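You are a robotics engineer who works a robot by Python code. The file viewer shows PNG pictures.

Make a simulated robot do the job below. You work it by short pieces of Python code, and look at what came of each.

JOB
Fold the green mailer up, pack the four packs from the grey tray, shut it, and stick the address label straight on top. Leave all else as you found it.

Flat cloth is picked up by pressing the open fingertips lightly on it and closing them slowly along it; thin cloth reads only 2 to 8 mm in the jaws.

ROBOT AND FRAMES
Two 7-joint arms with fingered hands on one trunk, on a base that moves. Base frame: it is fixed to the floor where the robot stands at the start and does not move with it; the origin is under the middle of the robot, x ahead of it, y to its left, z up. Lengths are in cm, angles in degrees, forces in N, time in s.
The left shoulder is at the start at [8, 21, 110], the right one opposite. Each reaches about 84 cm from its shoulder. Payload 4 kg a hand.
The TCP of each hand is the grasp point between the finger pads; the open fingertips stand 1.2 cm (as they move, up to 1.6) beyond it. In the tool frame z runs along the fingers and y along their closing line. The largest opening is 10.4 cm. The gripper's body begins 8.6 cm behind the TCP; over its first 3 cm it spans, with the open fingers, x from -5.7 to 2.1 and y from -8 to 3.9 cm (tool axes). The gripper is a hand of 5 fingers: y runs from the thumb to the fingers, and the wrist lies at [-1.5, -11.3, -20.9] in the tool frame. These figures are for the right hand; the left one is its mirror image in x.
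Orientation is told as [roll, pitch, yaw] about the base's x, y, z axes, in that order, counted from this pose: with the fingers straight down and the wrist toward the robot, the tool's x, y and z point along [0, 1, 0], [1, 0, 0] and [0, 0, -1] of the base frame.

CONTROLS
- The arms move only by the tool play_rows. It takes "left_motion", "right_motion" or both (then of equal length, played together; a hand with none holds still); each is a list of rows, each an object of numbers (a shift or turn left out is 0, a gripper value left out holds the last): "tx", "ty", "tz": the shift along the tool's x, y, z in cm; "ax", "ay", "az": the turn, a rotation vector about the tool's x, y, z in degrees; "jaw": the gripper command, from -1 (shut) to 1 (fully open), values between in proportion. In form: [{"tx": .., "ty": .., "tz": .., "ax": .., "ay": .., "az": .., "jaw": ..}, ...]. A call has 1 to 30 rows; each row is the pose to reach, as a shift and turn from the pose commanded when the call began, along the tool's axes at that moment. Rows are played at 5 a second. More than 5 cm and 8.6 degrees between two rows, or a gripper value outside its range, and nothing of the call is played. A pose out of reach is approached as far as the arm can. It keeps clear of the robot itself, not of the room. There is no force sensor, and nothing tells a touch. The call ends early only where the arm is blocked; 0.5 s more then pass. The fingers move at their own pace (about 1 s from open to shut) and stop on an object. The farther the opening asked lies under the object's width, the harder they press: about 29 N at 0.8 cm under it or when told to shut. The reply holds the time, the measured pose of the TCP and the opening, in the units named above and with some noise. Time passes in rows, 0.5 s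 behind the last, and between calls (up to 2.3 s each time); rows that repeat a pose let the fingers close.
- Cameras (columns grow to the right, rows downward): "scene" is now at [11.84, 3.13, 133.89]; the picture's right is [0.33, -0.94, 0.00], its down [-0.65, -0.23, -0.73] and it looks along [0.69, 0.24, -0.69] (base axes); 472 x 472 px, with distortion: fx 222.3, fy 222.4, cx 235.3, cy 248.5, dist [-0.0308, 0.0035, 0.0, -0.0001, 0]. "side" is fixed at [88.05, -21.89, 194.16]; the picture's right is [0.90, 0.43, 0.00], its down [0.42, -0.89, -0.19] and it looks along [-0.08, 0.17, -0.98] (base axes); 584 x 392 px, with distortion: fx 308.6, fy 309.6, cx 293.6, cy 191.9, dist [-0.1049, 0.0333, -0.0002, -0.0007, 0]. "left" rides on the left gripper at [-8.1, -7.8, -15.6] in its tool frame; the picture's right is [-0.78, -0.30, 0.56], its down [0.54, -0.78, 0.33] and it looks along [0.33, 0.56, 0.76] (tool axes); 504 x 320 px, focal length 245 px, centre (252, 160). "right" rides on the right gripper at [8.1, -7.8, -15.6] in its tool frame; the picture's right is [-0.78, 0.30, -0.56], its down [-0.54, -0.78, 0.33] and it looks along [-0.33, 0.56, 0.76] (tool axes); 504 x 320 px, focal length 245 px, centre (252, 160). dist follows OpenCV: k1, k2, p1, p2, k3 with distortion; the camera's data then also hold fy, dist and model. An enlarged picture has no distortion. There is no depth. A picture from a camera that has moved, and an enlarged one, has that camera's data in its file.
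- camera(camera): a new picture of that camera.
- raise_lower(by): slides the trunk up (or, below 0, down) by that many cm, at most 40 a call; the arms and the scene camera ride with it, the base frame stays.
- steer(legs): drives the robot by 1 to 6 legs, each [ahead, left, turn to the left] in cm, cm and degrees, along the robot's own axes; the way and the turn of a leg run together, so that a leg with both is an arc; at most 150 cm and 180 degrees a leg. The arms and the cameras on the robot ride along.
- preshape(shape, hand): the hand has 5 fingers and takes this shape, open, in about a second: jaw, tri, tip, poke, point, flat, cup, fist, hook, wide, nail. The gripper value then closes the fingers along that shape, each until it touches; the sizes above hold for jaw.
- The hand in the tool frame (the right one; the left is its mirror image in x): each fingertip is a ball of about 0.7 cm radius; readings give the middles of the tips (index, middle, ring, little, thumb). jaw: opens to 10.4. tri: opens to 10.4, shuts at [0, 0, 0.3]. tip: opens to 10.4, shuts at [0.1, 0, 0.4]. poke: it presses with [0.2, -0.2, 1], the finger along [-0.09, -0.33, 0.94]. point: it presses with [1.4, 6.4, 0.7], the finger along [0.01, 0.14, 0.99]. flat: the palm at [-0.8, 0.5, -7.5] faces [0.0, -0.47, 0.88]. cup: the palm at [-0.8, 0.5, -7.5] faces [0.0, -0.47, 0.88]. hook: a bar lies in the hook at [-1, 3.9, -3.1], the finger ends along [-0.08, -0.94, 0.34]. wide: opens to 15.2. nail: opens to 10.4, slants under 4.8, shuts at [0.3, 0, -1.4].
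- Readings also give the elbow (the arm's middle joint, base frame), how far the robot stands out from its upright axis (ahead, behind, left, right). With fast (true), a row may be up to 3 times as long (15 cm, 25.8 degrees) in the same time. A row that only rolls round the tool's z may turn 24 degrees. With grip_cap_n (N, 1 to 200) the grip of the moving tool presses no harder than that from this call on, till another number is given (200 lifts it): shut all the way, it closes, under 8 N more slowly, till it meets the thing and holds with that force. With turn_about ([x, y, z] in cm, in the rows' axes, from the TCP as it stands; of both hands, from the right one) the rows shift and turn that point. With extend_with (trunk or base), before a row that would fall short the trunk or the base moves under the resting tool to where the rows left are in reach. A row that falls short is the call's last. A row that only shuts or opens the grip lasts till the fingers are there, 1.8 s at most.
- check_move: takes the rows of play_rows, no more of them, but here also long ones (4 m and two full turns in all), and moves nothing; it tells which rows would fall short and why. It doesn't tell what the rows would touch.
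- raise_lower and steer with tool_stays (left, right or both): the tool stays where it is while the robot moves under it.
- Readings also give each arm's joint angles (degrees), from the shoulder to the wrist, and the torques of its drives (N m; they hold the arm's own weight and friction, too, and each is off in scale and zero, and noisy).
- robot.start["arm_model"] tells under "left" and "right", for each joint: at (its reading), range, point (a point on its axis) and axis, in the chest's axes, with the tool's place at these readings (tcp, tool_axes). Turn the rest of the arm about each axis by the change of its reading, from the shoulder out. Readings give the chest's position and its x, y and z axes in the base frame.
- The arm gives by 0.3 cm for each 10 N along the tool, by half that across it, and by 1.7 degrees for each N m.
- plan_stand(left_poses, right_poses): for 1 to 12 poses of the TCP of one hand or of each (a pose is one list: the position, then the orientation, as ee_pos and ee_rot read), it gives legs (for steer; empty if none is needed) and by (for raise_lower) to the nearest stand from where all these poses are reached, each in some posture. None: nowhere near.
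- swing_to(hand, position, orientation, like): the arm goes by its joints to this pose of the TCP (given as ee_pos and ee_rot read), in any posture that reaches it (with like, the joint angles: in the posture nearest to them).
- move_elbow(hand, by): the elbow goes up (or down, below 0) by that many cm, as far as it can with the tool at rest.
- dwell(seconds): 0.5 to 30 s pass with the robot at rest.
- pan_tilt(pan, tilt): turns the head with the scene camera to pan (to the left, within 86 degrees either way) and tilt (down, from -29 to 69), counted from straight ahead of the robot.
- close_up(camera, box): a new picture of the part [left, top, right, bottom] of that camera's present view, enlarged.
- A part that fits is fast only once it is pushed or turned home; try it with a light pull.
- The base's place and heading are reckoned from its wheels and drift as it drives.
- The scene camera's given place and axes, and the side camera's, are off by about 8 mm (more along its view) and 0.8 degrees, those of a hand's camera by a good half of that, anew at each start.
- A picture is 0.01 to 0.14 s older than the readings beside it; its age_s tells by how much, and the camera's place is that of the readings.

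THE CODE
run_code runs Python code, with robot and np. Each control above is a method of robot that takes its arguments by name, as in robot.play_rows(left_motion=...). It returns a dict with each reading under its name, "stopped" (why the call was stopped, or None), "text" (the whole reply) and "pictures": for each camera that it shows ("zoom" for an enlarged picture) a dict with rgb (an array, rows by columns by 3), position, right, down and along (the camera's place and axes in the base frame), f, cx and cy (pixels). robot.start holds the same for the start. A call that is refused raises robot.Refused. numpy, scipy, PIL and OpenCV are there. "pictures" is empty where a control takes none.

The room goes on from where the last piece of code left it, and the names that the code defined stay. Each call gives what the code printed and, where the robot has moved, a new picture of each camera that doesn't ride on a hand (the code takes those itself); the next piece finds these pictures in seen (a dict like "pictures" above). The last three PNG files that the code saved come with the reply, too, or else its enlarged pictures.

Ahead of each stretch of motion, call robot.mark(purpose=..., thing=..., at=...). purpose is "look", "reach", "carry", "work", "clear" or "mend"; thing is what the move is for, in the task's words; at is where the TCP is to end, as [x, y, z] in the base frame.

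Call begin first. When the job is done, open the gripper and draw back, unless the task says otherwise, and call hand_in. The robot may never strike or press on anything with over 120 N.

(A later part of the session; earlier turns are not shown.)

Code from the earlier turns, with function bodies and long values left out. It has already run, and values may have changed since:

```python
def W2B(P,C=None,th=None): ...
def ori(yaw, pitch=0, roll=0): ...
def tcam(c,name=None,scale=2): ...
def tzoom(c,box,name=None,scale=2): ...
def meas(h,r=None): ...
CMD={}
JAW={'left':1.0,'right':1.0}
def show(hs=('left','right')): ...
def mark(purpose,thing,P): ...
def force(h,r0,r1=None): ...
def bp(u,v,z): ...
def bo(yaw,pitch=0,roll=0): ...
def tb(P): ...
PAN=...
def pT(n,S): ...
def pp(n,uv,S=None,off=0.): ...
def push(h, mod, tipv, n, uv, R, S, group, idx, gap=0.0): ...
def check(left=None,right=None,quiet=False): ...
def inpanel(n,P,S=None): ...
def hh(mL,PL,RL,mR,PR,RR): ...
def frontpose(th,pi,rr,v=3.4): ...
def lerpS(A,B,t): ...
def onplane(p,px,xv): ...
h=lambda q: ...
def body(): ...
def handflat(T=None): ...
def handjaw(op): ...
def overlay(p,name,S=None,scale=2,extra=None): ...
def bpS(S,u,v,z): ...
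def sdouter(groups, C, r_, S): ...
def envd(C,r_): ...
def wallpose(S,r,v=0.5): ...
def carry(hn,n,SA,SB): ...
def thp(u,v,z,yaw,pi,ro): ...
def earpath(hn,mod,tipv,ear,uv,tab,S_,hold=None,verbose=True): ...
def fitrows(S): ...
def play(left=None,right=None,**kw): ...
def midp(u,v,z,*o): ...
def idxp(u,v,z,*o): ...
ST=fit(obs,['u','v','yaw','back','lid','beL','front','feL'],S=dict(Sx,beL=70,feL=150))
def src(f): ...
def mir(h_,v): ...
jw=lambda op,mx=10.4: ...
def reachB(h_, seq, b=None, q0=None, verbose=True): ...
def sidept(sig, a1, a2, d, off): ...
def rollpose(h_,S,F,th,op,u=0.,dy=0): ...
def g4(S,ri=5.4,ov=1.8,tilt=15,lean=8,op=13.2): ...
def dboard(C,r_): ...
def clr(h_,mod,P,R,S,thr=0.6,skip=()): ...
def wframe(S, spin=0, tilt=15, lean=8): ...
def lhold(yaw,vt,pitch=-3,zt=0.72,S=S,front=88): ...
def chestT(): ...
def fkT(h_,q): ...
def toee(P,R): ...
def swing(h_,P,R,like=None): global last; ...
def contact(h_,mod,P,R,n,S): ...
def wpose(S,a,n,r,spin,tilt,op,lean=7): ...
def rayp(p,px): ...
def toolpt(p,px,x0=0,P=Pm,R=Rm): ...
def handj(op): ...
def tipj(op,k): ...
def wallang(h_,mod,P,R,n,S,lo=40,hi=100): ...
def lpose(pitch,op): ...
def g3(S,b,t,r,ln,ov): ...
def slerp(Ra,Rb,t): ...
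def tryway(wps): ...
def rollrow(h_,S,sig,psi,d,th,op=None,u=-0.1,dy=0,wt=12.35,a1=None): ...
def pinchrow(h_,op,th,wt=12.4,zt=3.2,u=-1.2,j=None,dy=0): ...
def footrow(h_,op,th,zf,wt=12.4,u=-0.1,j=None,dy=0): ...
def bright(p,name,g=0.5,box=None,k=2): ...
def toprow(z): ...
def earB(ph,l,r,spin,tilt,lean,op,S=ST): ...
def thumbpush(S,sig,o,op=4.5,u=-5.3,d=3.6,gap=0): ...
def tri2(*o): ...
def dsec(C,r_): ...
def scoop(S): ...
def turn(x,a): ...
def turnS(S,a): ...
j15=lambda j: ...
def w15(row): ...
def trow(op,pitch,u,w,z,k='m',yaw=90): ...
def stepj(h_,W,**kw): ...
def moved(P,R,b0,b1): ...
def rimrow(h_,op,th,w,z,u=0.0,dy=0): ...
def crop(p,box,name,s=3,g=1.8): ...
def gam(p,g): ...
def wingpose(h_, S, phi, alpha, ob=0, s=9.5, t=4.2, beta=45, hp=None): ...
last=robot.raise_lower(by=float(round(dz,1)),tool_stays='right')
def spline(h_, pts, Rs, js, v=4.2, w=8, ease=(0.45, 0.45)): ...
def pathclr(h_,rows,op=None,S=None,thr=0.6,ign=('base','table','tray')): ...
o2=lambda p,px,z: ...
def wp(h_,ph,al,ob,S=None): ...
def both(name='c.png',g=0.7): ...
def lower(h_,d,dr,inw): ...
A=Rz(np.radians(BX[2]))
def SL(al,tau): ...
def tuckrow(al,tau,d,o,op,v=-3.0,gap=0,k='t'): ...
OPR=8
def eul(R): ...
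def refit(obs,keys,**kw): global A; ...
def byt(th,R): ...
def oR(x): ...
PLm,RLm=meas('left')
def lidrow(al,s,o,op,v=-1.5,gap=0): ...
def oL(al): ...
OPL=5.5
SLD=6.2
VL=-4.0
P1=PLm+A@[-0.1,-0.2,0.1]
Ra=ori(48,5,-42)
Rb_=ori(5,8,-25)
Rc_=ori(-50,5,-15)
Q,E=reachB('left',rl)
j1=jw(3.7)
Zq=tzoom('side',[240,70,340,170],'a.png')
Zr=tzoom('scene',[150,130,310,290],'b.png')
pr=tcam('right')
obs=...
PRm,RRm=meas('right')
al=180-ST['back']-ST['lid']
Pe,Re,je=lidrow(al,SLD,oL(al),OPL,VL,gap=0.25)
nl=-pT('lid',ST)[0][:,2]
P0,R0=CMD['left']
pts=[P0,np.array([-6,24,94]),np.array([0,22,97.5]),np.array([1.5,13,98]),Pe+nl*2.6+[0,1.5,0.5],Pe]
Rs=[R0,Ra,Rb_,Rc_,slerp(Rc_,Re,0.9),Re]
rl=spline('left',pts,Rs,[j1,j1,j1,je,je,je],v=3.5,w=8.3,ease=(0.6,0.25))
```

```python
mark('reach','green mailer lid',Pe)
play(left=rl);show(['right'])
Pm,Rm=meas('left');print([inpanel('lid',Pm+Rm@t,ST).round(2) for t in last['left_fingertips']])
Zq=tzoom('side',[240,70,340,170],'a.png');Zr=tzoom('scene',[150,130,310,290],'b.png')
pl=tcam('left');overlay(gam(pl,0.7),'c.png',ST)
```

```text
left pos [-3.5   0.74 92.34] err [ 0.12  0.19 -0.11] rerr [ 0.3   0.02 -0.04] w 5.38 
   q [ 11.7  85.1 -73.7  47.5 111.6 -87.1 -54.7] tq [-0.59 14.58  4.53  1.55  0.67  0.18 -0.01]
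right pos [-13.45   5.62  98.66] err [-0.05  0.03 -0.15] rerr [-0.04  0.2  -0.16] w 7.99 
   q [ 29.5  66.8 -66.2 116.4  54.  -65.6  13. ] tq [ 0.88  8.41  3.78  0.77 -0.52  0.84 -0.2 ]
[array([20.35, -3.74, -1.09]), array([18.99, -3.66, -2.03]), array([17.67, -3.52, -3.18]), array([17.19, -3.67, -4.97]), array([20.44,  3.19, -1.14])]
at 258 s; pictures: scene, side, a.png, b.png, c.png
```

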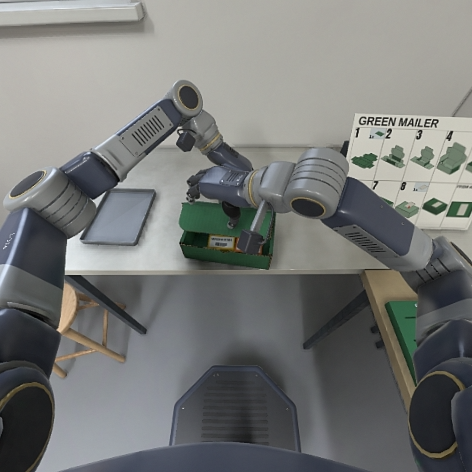

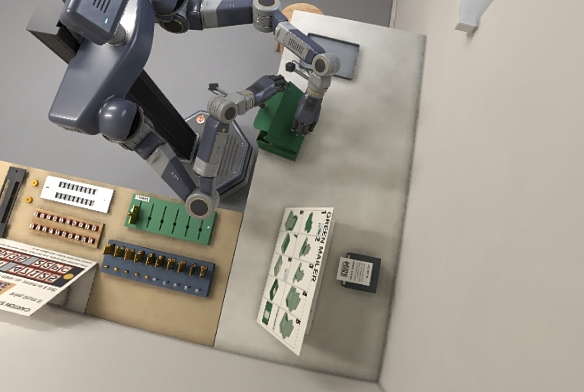

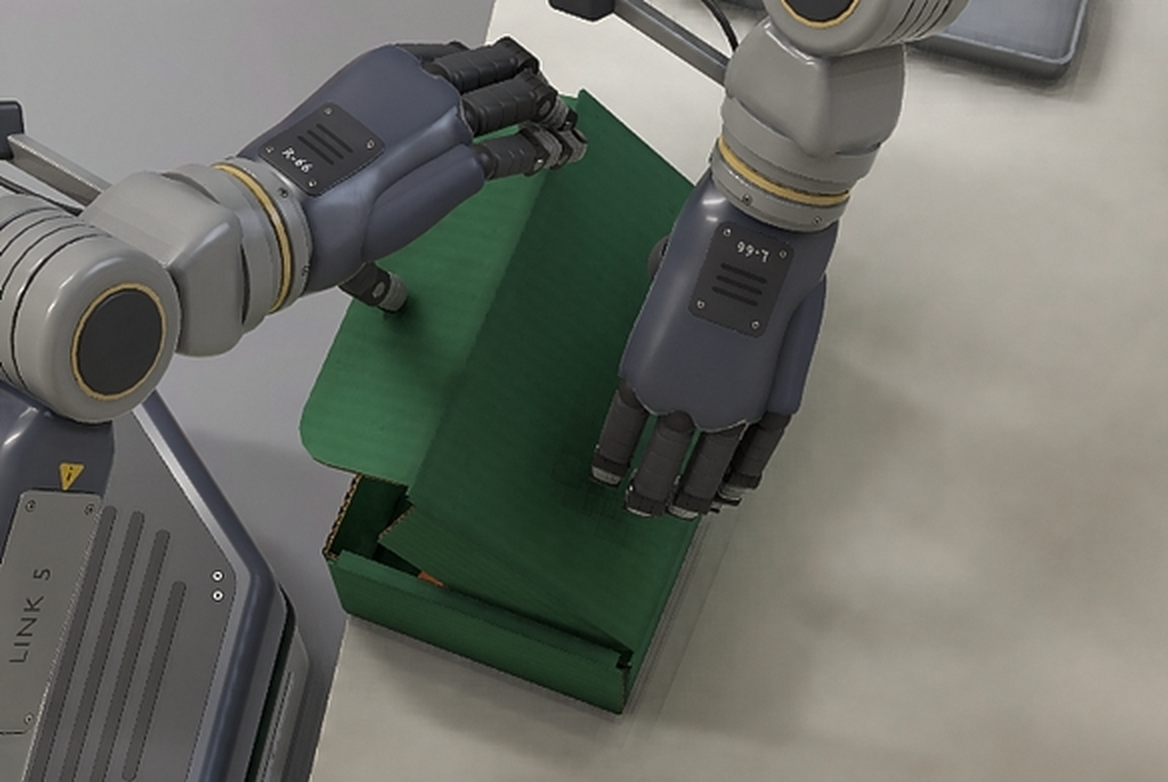

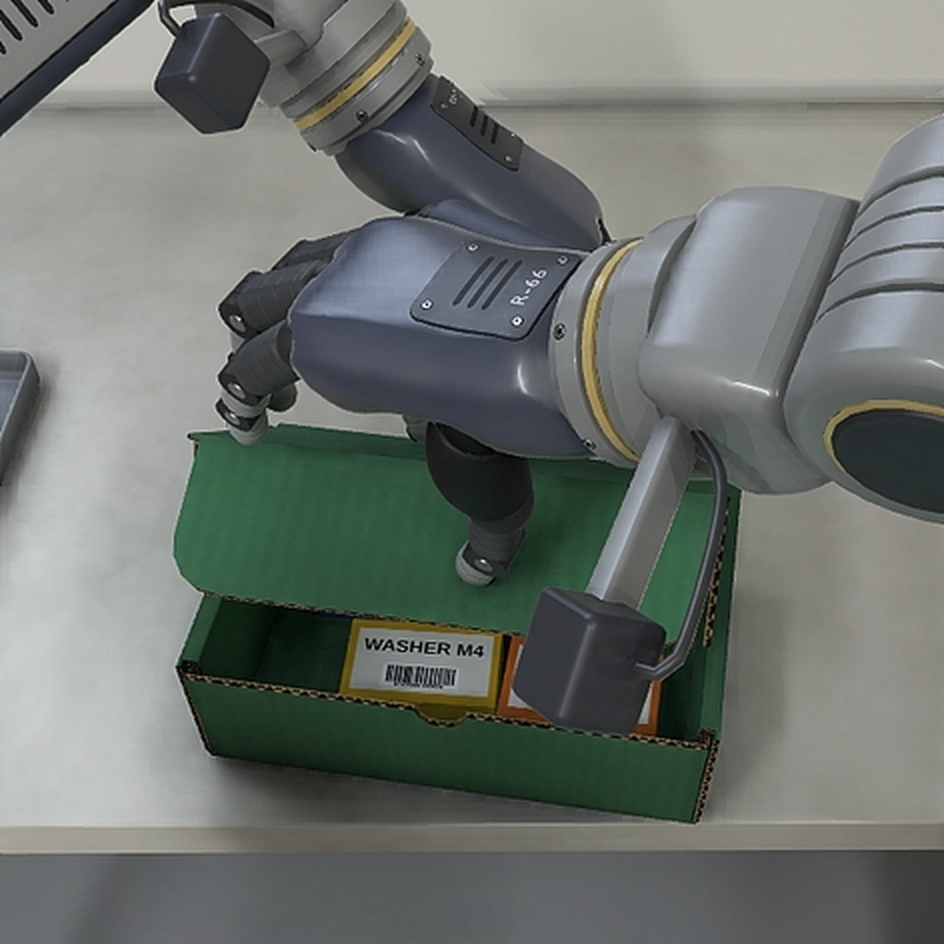

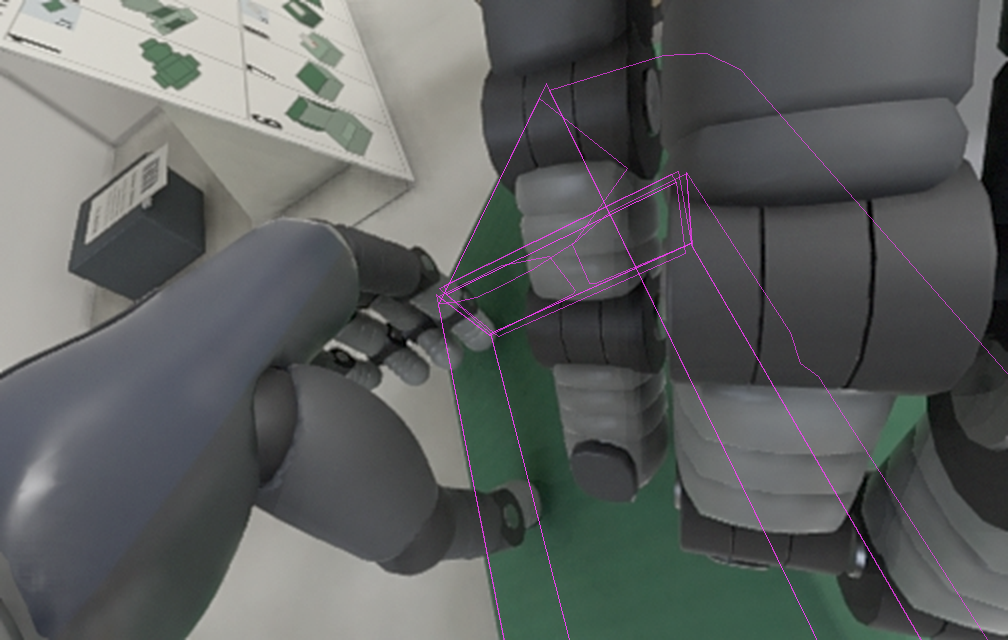

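```python
LD1=tzoom('left',[20,55,130,165]);LD0=pl
def oR(x): return (np.interp(x,[-35,0,60],[84,80,68]),np.interp(x,[-35,0,30,60],[6,12,24,33]),np.interp(x,[-35,0,60],[0,-4,-18]))
VT=-1.3
TK=[(40.7,62,4.75),(40.5,71,4.65),(40.3,80,4.55),(40,89,4.4),(39.5,97,4.3),(39,104,4.2)]
TK2=[(35,105,4.15),(31,105,4.1),(27,105,4.05),(23,104,4.0),(20,102,3.95)]
rr=[tuckrow(a_,tau,d,oR(tau-a_),OPR,VT) for a_,tau,d in TK+TK2]
rl=[lidrow(a_,SLD,oL(a_),OPL,VL,gap=-0.0) for a_,tau,d in TK+TK2]
for (a_,tau,d),l_,r_ in zip(TK+TK2,rl,rr):
    S=SL(a_,tau-5);tip=tb(pp('tuck',(35.1,0),S)[0])
    print(a_,tau,'tip',tip.round(1),'thumb',tb(r_[0]+r_[1]@tipj(OPR,'t')).round(1),hh(handj(OPL),l_[0],l_[1],handj(OPR),r_[0],r_[1]),clr('right',handj(OPR),r_[0],r_[1],SL(a_,tau),1.0))
print(tb(pp('front',(-14.45,3),ST)[0]),check(left=rl,right=rr))
```

```text
40.7 62 tip [-9.3  0.  14.4] thumb [-7.9 -1.3 15.3] 2.96 {'tuck': (-0.02, 93)}
40.5 71 tip [-9.  -0.  13.4] thumb [-7.6 -1.3 14.6] 3.62 {'tuck': (-0.02, 93)}
40.3 80 tip [-8.5 -0.  12.5] thumb [-7.2 -1.3 13.9] 4.11 {'tuck': (-0.02, 93)}
40 89 tip [-7.9 -0.  11.6] thumb [-6.8 -1.3 13.3] 4.15 {'tuck': (-0.02, 93)}
39.5 97 tip [-7.2 -0.  10.9] thumb [-6.4 -1.3 12.8] 3.69 {'lid': (0.95, 38), 'tuck': (-0.02, 93)}
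39 104 tip [-6.6 -0.  10.3] thumb [-6.  -1.3 12.5] 3.23 {'lid': (0.68, 38), 'tuck': (-0.02, 93)}
35 105 tip [-6.7 -0.   9.2] thumb [-6.2 -1.3 11.5] 3.0 {'lid': (0.55, 38), 'tuck': (-0.02, 93)}
31 105 tip [-6.8 -0.   8.2] thumb [-6.5 -1.3 10.6] 2.77 {'lid': (0.54, 38), 'tuck': (-0.02, 93)}
27 105 tip [-6.9  0.   7.2] thumb [-6.7 -1.3  9.6] 2.6 {'lid': (0.59, 38), 'tuck': (-0.02, 93)}
23 104 tip [-7.  -0.   6.2] thumb [-6.9 -1.3  8.7] 2.46 {'lid': (0.62, 38), 'tuck': (-0.02, 93)}
20 102 tip [-7.2 -0.   5.5] thumb [-7.1 -1.3  8. ] 2.46 {'front': (0.35, 93), 'lid': (0.64, 38), 'tuck': (-0.02, 93)}
[-7.8   3.    6.94] True
at 258 s; pictures: scene, side, 675_zoom.png
```

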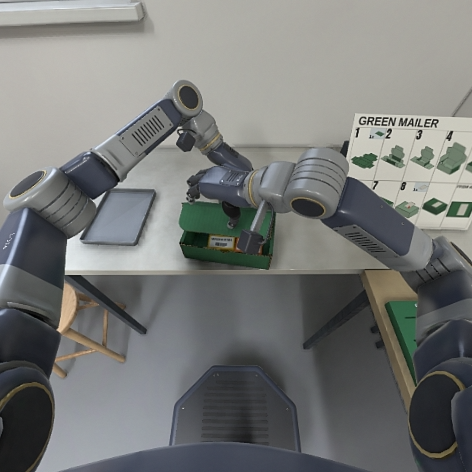

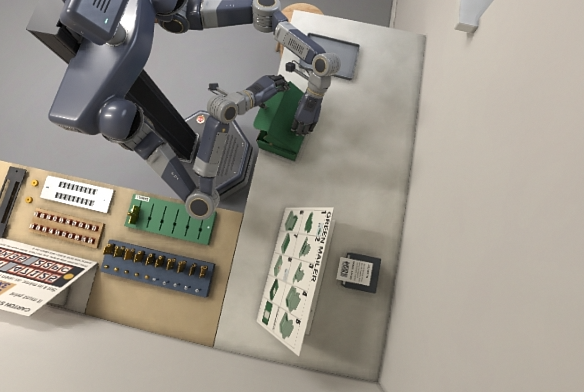

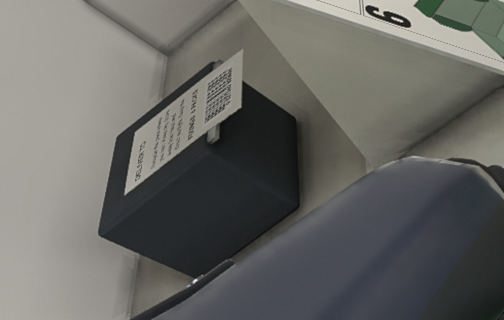

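```python
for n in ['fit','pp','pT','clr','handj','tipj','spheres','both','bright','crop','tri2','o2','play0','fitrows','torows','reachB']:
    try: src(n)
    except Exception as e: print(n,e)
print(PAN)
a=tzoom('side',[240,70,340,170],'a.png');b=tzoom('scene',[150,130,310,290],'b.png')
overlay(b,'b.png')
c=tcam('right');bright(c,'c.png',0.7)
```

```text
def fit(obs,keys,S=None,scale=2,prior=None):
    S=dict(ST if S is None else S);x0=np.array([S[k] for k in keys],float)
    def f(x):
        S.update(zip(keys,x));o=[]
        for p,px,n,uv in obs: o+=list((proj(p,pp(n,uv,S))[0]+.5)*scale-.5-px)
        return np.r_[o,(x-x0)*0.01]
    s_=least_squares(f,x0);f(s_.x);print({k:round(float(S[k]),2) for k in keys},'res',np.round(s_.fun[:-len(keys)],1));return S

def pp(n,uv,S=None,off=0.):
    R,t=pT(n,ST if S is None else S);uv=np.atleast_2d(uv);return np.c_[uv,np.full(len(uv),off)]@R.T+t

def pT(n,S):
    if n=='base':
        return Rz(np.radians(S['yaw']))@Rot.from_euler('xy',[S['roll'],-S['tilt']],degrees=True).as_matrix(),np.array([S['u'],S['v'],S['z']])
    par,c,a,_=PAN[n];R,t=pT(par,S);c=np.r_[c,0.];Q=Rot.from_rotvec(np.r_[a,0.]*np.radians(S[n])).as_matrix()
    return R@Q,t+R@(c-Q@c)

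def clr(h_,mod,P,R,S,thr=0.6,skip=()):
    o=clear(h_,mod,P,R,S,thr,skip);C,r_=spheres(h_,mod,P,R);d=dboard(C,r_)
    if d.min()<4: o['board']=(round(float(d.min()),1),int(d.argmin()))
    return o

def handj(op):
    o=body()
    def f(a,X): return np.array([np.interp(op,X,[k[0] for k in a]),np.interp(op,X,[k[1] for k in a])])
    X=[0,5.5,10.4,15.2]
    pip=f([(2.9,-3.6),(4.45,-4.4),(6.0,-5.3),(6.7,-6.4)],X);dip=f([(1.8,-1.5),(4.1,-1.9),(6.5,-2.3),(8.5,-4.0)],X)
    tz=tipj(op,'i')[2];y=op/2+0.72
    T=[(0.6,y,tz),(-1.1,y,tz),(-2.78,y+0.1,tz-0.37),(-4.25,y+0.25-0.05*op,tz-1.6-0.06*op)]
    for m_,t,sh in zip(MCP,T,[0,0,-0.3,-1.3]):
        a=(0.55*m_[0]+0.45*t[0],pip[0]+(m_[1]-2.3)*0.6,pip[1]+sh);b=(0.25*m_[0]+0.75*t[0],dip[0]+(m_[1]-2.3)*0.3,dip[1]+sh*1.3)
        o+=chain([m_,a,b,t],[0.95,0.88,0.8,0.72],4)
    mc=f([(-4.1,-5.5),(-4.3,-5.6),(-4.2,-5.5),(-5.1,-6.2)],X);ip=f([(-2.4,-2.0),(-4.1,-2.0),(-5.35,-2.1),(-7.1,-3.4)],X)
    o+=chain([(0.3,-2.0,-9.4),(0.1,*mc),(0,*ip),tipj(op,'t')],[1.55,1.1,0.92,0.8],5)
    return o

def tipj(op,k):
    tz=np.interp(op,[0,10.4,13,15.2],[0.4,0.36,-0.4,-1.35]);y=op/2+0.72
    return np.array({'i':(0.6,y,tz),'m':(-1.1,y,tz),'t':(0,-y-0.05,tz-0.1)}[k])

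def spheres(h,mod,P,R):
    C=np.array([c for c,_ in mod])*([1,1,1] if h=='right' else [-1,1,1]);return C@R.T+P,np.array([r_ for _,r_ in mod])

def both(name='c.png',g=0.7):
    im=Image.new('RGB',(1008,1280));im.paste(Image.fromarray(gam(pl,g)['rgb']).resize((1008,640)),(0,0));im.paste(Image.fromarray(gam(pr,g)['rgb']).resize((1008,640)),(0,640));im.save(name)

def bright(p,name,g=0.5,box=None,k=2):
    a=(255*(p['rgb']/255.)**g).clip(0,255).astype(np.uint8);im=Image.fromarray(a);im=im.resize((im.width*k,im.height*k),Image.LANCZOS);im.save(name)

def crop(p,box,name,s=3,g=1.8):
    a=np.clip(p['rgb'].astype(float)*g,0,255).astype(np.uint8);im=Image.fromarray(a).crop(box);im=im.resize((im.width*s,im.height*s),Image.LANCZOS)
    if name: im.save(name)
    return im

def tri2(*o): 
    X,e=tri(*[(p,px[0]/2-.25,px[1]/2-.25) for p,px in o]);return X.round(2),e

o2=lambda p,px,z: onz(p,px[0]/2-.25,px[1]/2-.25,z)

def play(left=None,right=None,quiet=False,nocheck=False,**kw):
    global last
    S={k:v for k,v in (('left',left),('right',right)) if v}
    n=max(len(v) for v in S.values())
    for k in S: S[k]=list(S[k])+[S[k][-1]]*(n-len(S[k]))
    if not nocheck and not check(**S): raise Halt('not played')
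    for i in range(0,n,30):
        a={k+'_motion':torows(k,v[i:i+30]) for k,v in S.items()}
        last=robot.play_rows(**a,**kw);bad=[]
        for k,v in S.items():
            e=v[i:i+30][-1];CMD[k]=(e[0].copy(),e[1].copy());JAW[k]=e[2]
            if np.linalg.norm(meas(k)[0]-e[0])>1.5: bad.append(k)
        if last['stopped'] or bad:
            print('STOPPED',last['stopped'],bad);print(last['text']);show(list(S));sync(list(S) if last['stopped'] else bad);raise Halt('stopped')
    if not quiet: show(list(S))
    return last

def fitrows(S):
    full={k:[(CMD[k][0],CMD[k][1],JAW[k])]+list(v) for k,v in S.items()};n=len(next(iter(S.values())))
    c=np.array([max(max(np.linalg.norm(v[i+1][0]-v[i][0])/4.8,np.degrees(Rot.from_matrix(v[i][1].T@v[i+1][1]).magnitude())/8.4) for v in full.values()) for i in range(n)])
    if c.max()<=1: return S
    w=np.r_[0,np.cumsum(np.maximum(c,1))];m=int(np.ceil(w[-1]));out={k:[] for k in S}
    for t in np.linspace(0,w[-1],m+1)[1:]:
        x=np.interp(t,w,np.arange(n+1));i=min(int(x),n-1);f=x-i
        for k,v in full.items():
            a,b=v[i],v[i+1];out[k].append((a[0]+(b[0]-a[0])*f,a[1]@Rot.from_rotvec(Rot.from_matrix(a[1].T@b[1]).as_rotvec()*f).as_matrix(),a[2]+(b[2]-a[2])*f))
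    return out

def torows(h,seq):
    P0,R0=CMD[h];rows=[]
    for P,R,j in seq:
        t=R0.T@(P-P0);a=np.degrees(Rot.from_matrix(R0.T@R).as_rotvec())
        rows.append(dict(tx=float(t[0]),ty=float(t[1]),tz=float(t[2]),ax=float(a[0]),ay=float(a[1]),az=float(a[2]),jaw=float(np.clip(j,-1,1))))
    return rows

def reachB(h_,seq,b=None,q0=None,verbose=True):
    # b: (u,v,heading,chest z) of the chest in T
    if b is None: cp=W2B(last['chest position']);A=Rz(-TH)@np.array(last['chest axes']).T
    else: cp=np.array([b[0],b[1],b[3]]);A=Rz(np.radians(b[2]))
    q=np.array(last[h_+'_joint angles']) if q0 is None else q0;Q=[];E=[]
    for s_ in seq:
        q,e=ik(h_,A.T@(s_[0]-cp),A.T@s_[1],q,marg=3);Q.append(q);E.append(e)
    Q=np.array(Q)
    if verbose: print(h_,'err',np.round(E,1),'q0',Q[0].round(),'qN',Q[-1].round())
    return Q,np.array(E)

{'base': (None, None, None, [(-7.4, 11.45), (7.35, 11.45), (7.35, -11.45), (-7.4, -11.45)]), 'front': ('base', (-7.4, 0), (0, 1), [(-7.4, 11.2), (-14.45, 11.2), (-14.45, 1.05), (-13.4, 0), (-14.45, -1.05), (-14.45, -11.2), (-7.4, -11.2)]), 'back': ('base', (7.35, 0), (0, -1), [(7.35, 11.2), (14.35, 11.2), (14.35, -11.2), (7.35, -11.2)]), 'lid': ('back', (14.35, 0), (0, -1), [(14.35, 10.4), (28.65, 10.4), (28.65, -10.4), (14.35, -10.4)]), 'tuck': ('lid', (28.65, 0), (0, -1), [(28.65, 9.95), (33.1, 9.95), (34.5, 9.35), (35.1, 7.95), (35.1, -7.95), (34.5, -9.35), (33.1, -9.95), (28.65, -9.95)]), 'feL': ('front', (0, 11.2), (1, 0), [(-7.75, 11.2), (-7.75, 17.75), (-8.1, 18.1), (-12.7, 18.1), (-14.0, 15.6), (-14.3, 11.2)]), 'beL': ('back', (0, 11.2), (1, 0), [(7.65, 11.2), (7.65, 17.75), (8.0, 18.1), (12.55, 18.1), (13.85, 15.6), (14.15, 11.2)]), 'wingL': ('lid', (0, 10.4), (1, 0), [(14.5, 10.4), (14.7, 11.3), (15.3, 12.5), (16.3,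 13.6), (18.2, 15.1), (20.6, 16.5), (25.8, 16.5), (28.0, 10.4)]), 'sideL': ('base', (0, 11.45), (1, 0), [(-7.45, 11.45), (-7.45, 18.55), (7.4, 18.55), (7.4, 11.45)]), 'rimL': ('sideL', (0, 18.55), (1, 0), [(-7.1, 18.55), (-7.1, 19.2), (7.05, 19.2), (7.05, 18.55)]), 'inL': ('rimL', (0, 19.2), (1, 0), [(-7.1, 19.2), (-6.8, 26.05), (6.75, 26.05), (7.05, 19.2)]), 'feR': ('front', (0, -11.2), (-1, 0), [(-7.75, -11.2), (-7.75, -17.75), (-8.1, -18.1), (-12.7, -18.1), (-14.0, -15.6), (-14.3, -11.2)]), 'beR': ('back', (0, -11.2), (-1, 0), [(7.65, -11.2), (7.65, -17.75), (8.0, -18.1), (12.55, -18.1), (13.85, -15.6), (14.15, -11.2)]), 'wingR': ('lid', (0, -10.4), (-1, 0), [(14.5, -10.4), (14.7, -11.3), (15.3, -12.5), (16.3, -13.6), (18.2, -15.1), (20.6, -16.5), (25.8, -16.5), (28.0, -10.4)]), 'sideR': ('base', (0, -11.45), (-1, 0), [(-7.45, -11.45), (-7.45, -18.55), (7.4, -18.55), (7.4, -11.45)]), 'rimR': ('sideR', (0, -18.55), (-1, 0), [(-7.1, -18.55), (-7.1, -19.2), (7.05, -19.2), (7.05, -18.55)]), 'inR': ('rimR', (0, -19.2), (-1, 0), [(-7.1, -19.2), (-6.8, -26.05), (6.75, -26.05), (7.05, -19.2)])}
at 258 s; pictures: a.png, b.png, c.png
```

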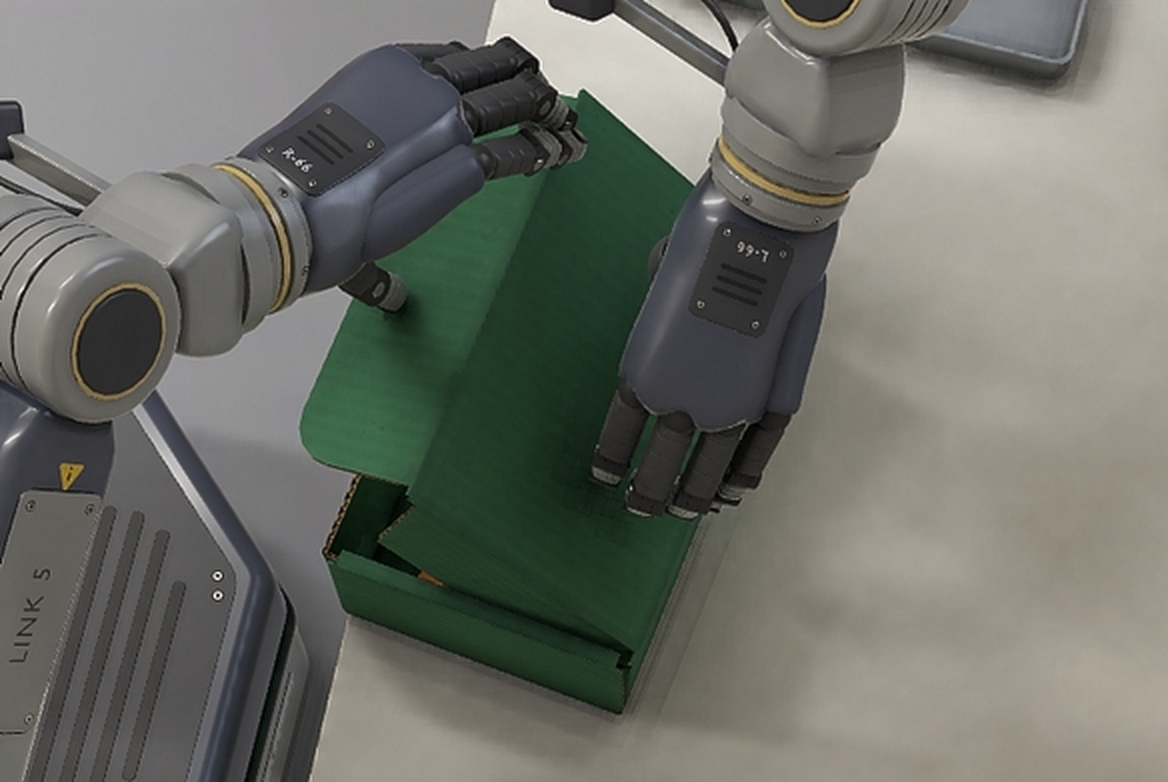

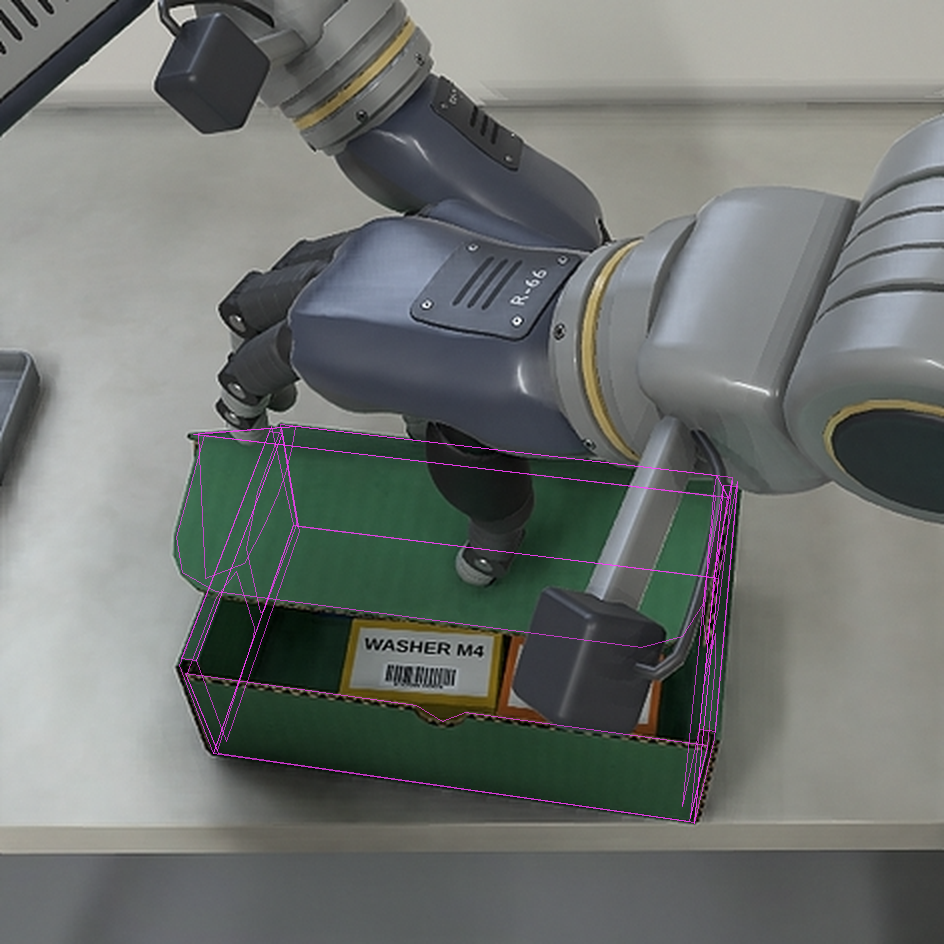

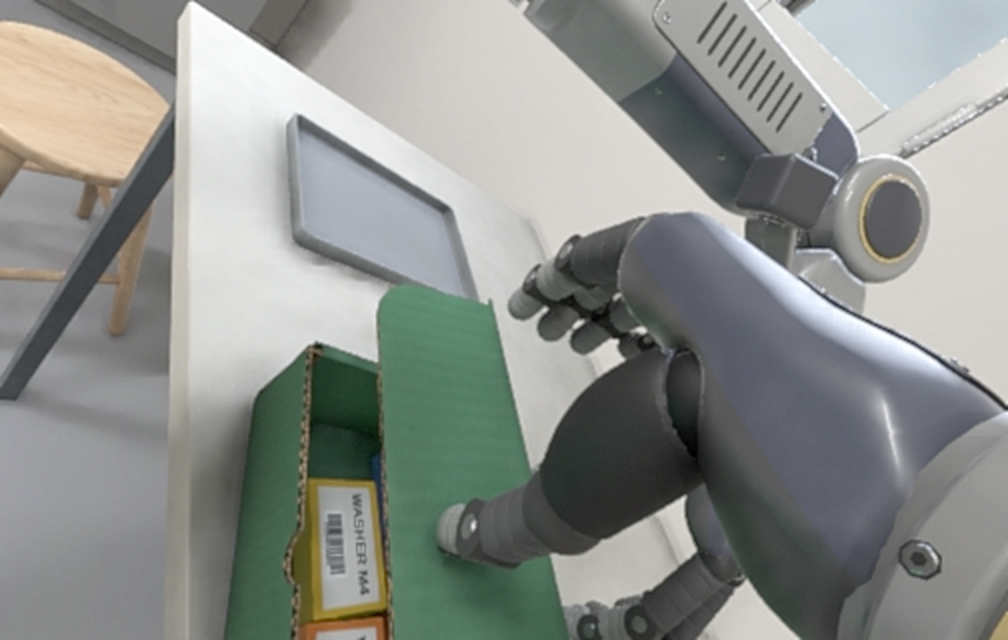

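```python
print(len(rr),len(rl))
for a_,b_ in zip(rr,rl): print(a_[0].round(2),round(a_[2],2),b_[0].round(2),round(b_[2],2))
print(CMD['right'][0],CMD['left'][0],JAW)
R0=last
mark('work','tuck flap of the mailer',rr[5][0])
play(left=rl[:6],right=rr[:6])
print(force('left',R0).round(1),force('right',R0).round(1))
a=tzoom('side',[240,70,340,170],'a.png');b=tzoom('scene',[150,130,310,290],'b.png')
pr=tcam('right');pl=tcam('left');both()
```

```text
11 11
[-13.97   5.76  97.53] 0.05 [-3.88  0.59 92.19] 0.06
[-13.65   5.54  97.07] 0.05 [-3.89  0.59 92.18] 0.06
[-13.23   5.33  96.6 ] 0.05 [-3.91  0.6  92.16] 0.06
[-12.72   5.09  96.23] 0.05 [-3.93  0.6  92.14] 0.06
[-12.27   4.87  95.89] 0.05 [-3.97  0.61 92.11] 0.06
[-11.87   4.76  95.57] 0.05 [-4.02  0.61 92.07] 0.06
[-12.14   4.8   94.61] 0.05 [-4.33  0.67 91.78] 0.06
[-12.41   4.85  93.67] 0.05 [-4.64  0.72 91.42] 0.06
[-12.62   4.88  92.72] 0.05 [-4.91  0.76 91.08] 0.06
[-12.83   4.92  91.78] 0.05 [-5.15  0.8  90.73] 0.06
[-13.03   4.95  91.1 ] 0.05 [-5.31  0.83 90.45] 0.06
[-13.4    5.58  98.81] [-3.62  0.55 92.45] {'left': np.float64(0.05769230769230771), 'right': 0.05263157894736836}
left pos [-4.22  0.78 91.75] err [-0.21  0.16 -0.32] rerr [ 0.4  -0.07  0.06] w 5.47 
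   q [ 13.1  84.3 -73.9  50.6 110.8 -85.7 -53.7] tq [-0.05 15.09  5.17  1.25  0.84  0.17 -0.01]
right pos [-12.08   4.66  95.56] err [-0.21 -0.1  -0.01] rerr [-0.09  0.05 -0.24] w 7.93 
   q [ 37.2  48.6 -77.5 123.   23.9 -55.2  14.5] tq [ 1.21  7.04  3.4   2.7  -0.54  0.85 -0.16]
[-0.5 -0.8 -1.5] [ 6.7  4.5 -1.1]
at 259 s; pictures: scene, side, a.png, b.png, c.png
```

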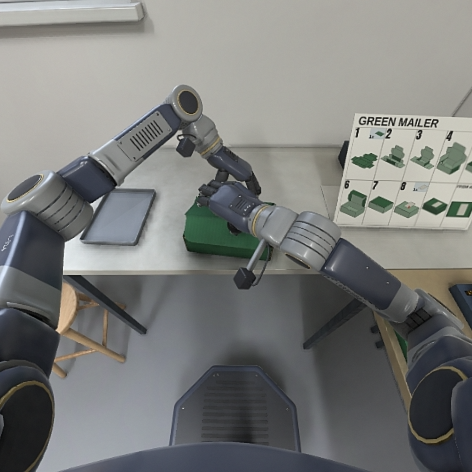

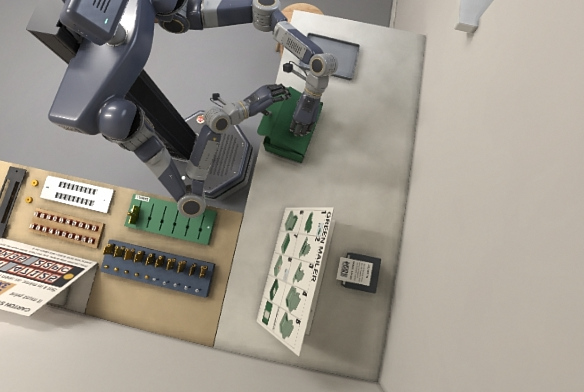

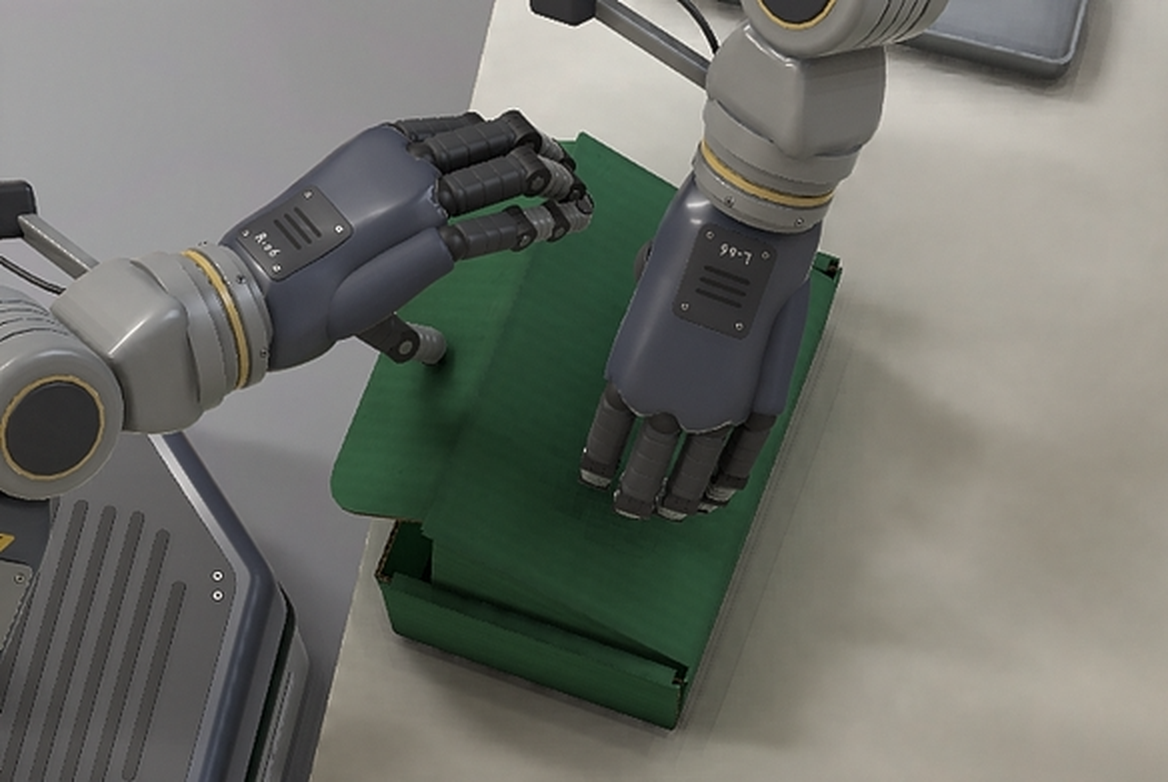

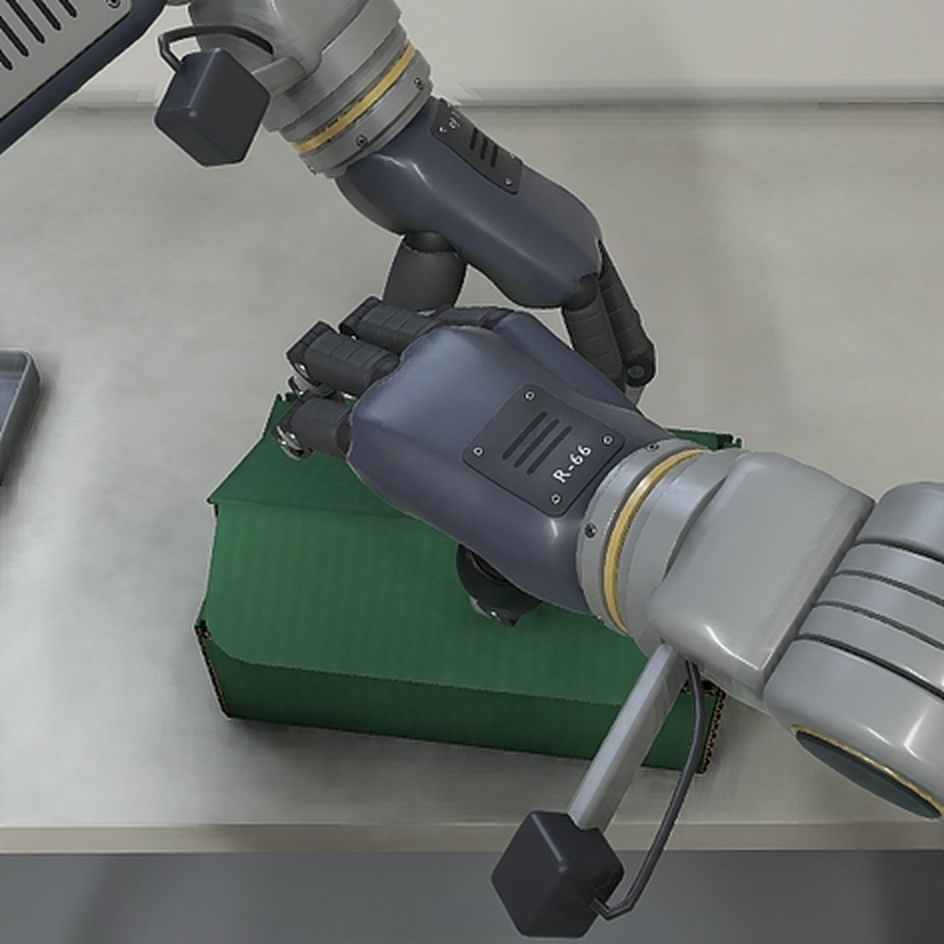

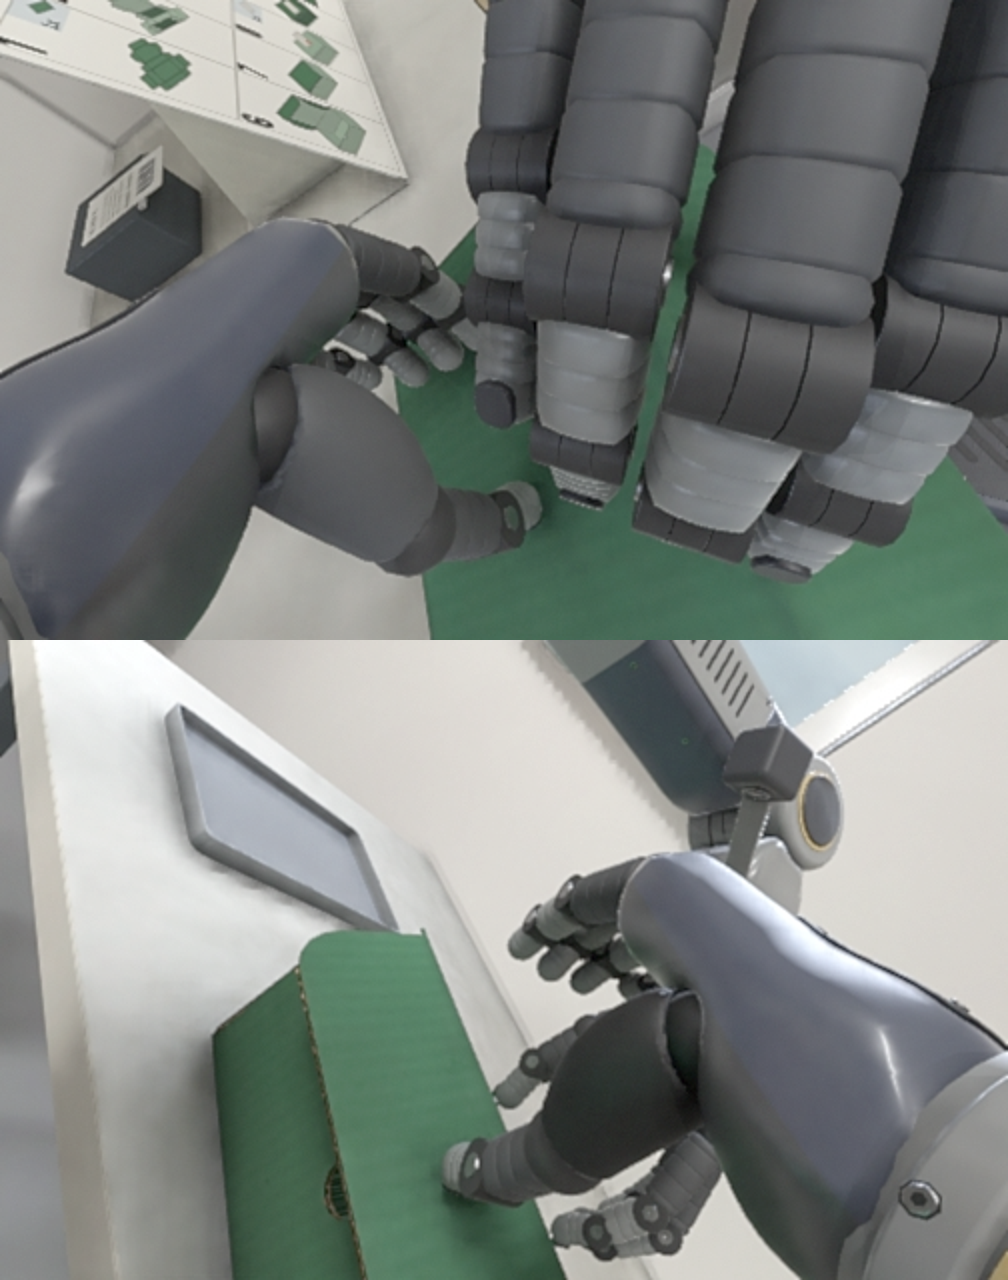

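```python
obs=[(b,(228,716),'base',(-7.4,11.45)),(b,(707,772),'base',(-7.4,-11.45)),(b,(208,501),'lid',(28.65,10.4)),
(a,(580,133),'lid',(28.65,10.4)),(a,(421,532),'lid',(28.65,-10.4)),(a,(675,728),'base',(7.35,-11.45)),(a,(394,633),'base',(-7.4,-11.45)),
(a,(333,477),'tuck',(35.1,-7.95)),(pr,(425,290),'lid',(28.65,10.4)),(pr,(300,322),'tuck',(35.1,7.95)),(pr,(213,392),'base',(-7.4,11.45))]
refit(obs,['u','v','yaw','lid','tuck'])
overlay(a,'a.png');overlay(b,'b.png');overlay(gam(pr,.7),'c.png')
for h_ in ('left','right'):
    F=np.array([W2B(x) for x in last[h_+'_fingertips']]) if not isinstance(last[h_+'_fingertips'],dict) else None
    print(h_,last[h_+'_fingertips'])
```

```text
{'u': -5.34, 'v': 1.39, 'yaw': -7.62, 'lid': 67.56, 'tuck': 52.46} res [ 1.1  1.5 -4.  -1.4  2.4 -4.7  0.6 -0.3  3.7 -0.8 -2.8 -2.3  2.2 -1.7 -0.9 -9.  -4.3  5.1 -0.1  6.8 -7.2  8.9]
alpha 25.6
left [[-0.57, 3.42, 0.44], [1.08, 3.48, 0.33], [2.8, 3.49, 0.02], [4.12, 3.77, -1.27], [-0.03, -3.49, 0.27]]
right [[0.58, 4.73, 0.4], [-1.08, 4.61, 0.41], [-2.82, 4.88, 0.02], [-4.32, 4.83, -1.48], [-0.15, -4.71, 0.34]]
at 259 s; pictures: a.png, b.png, c.png
```

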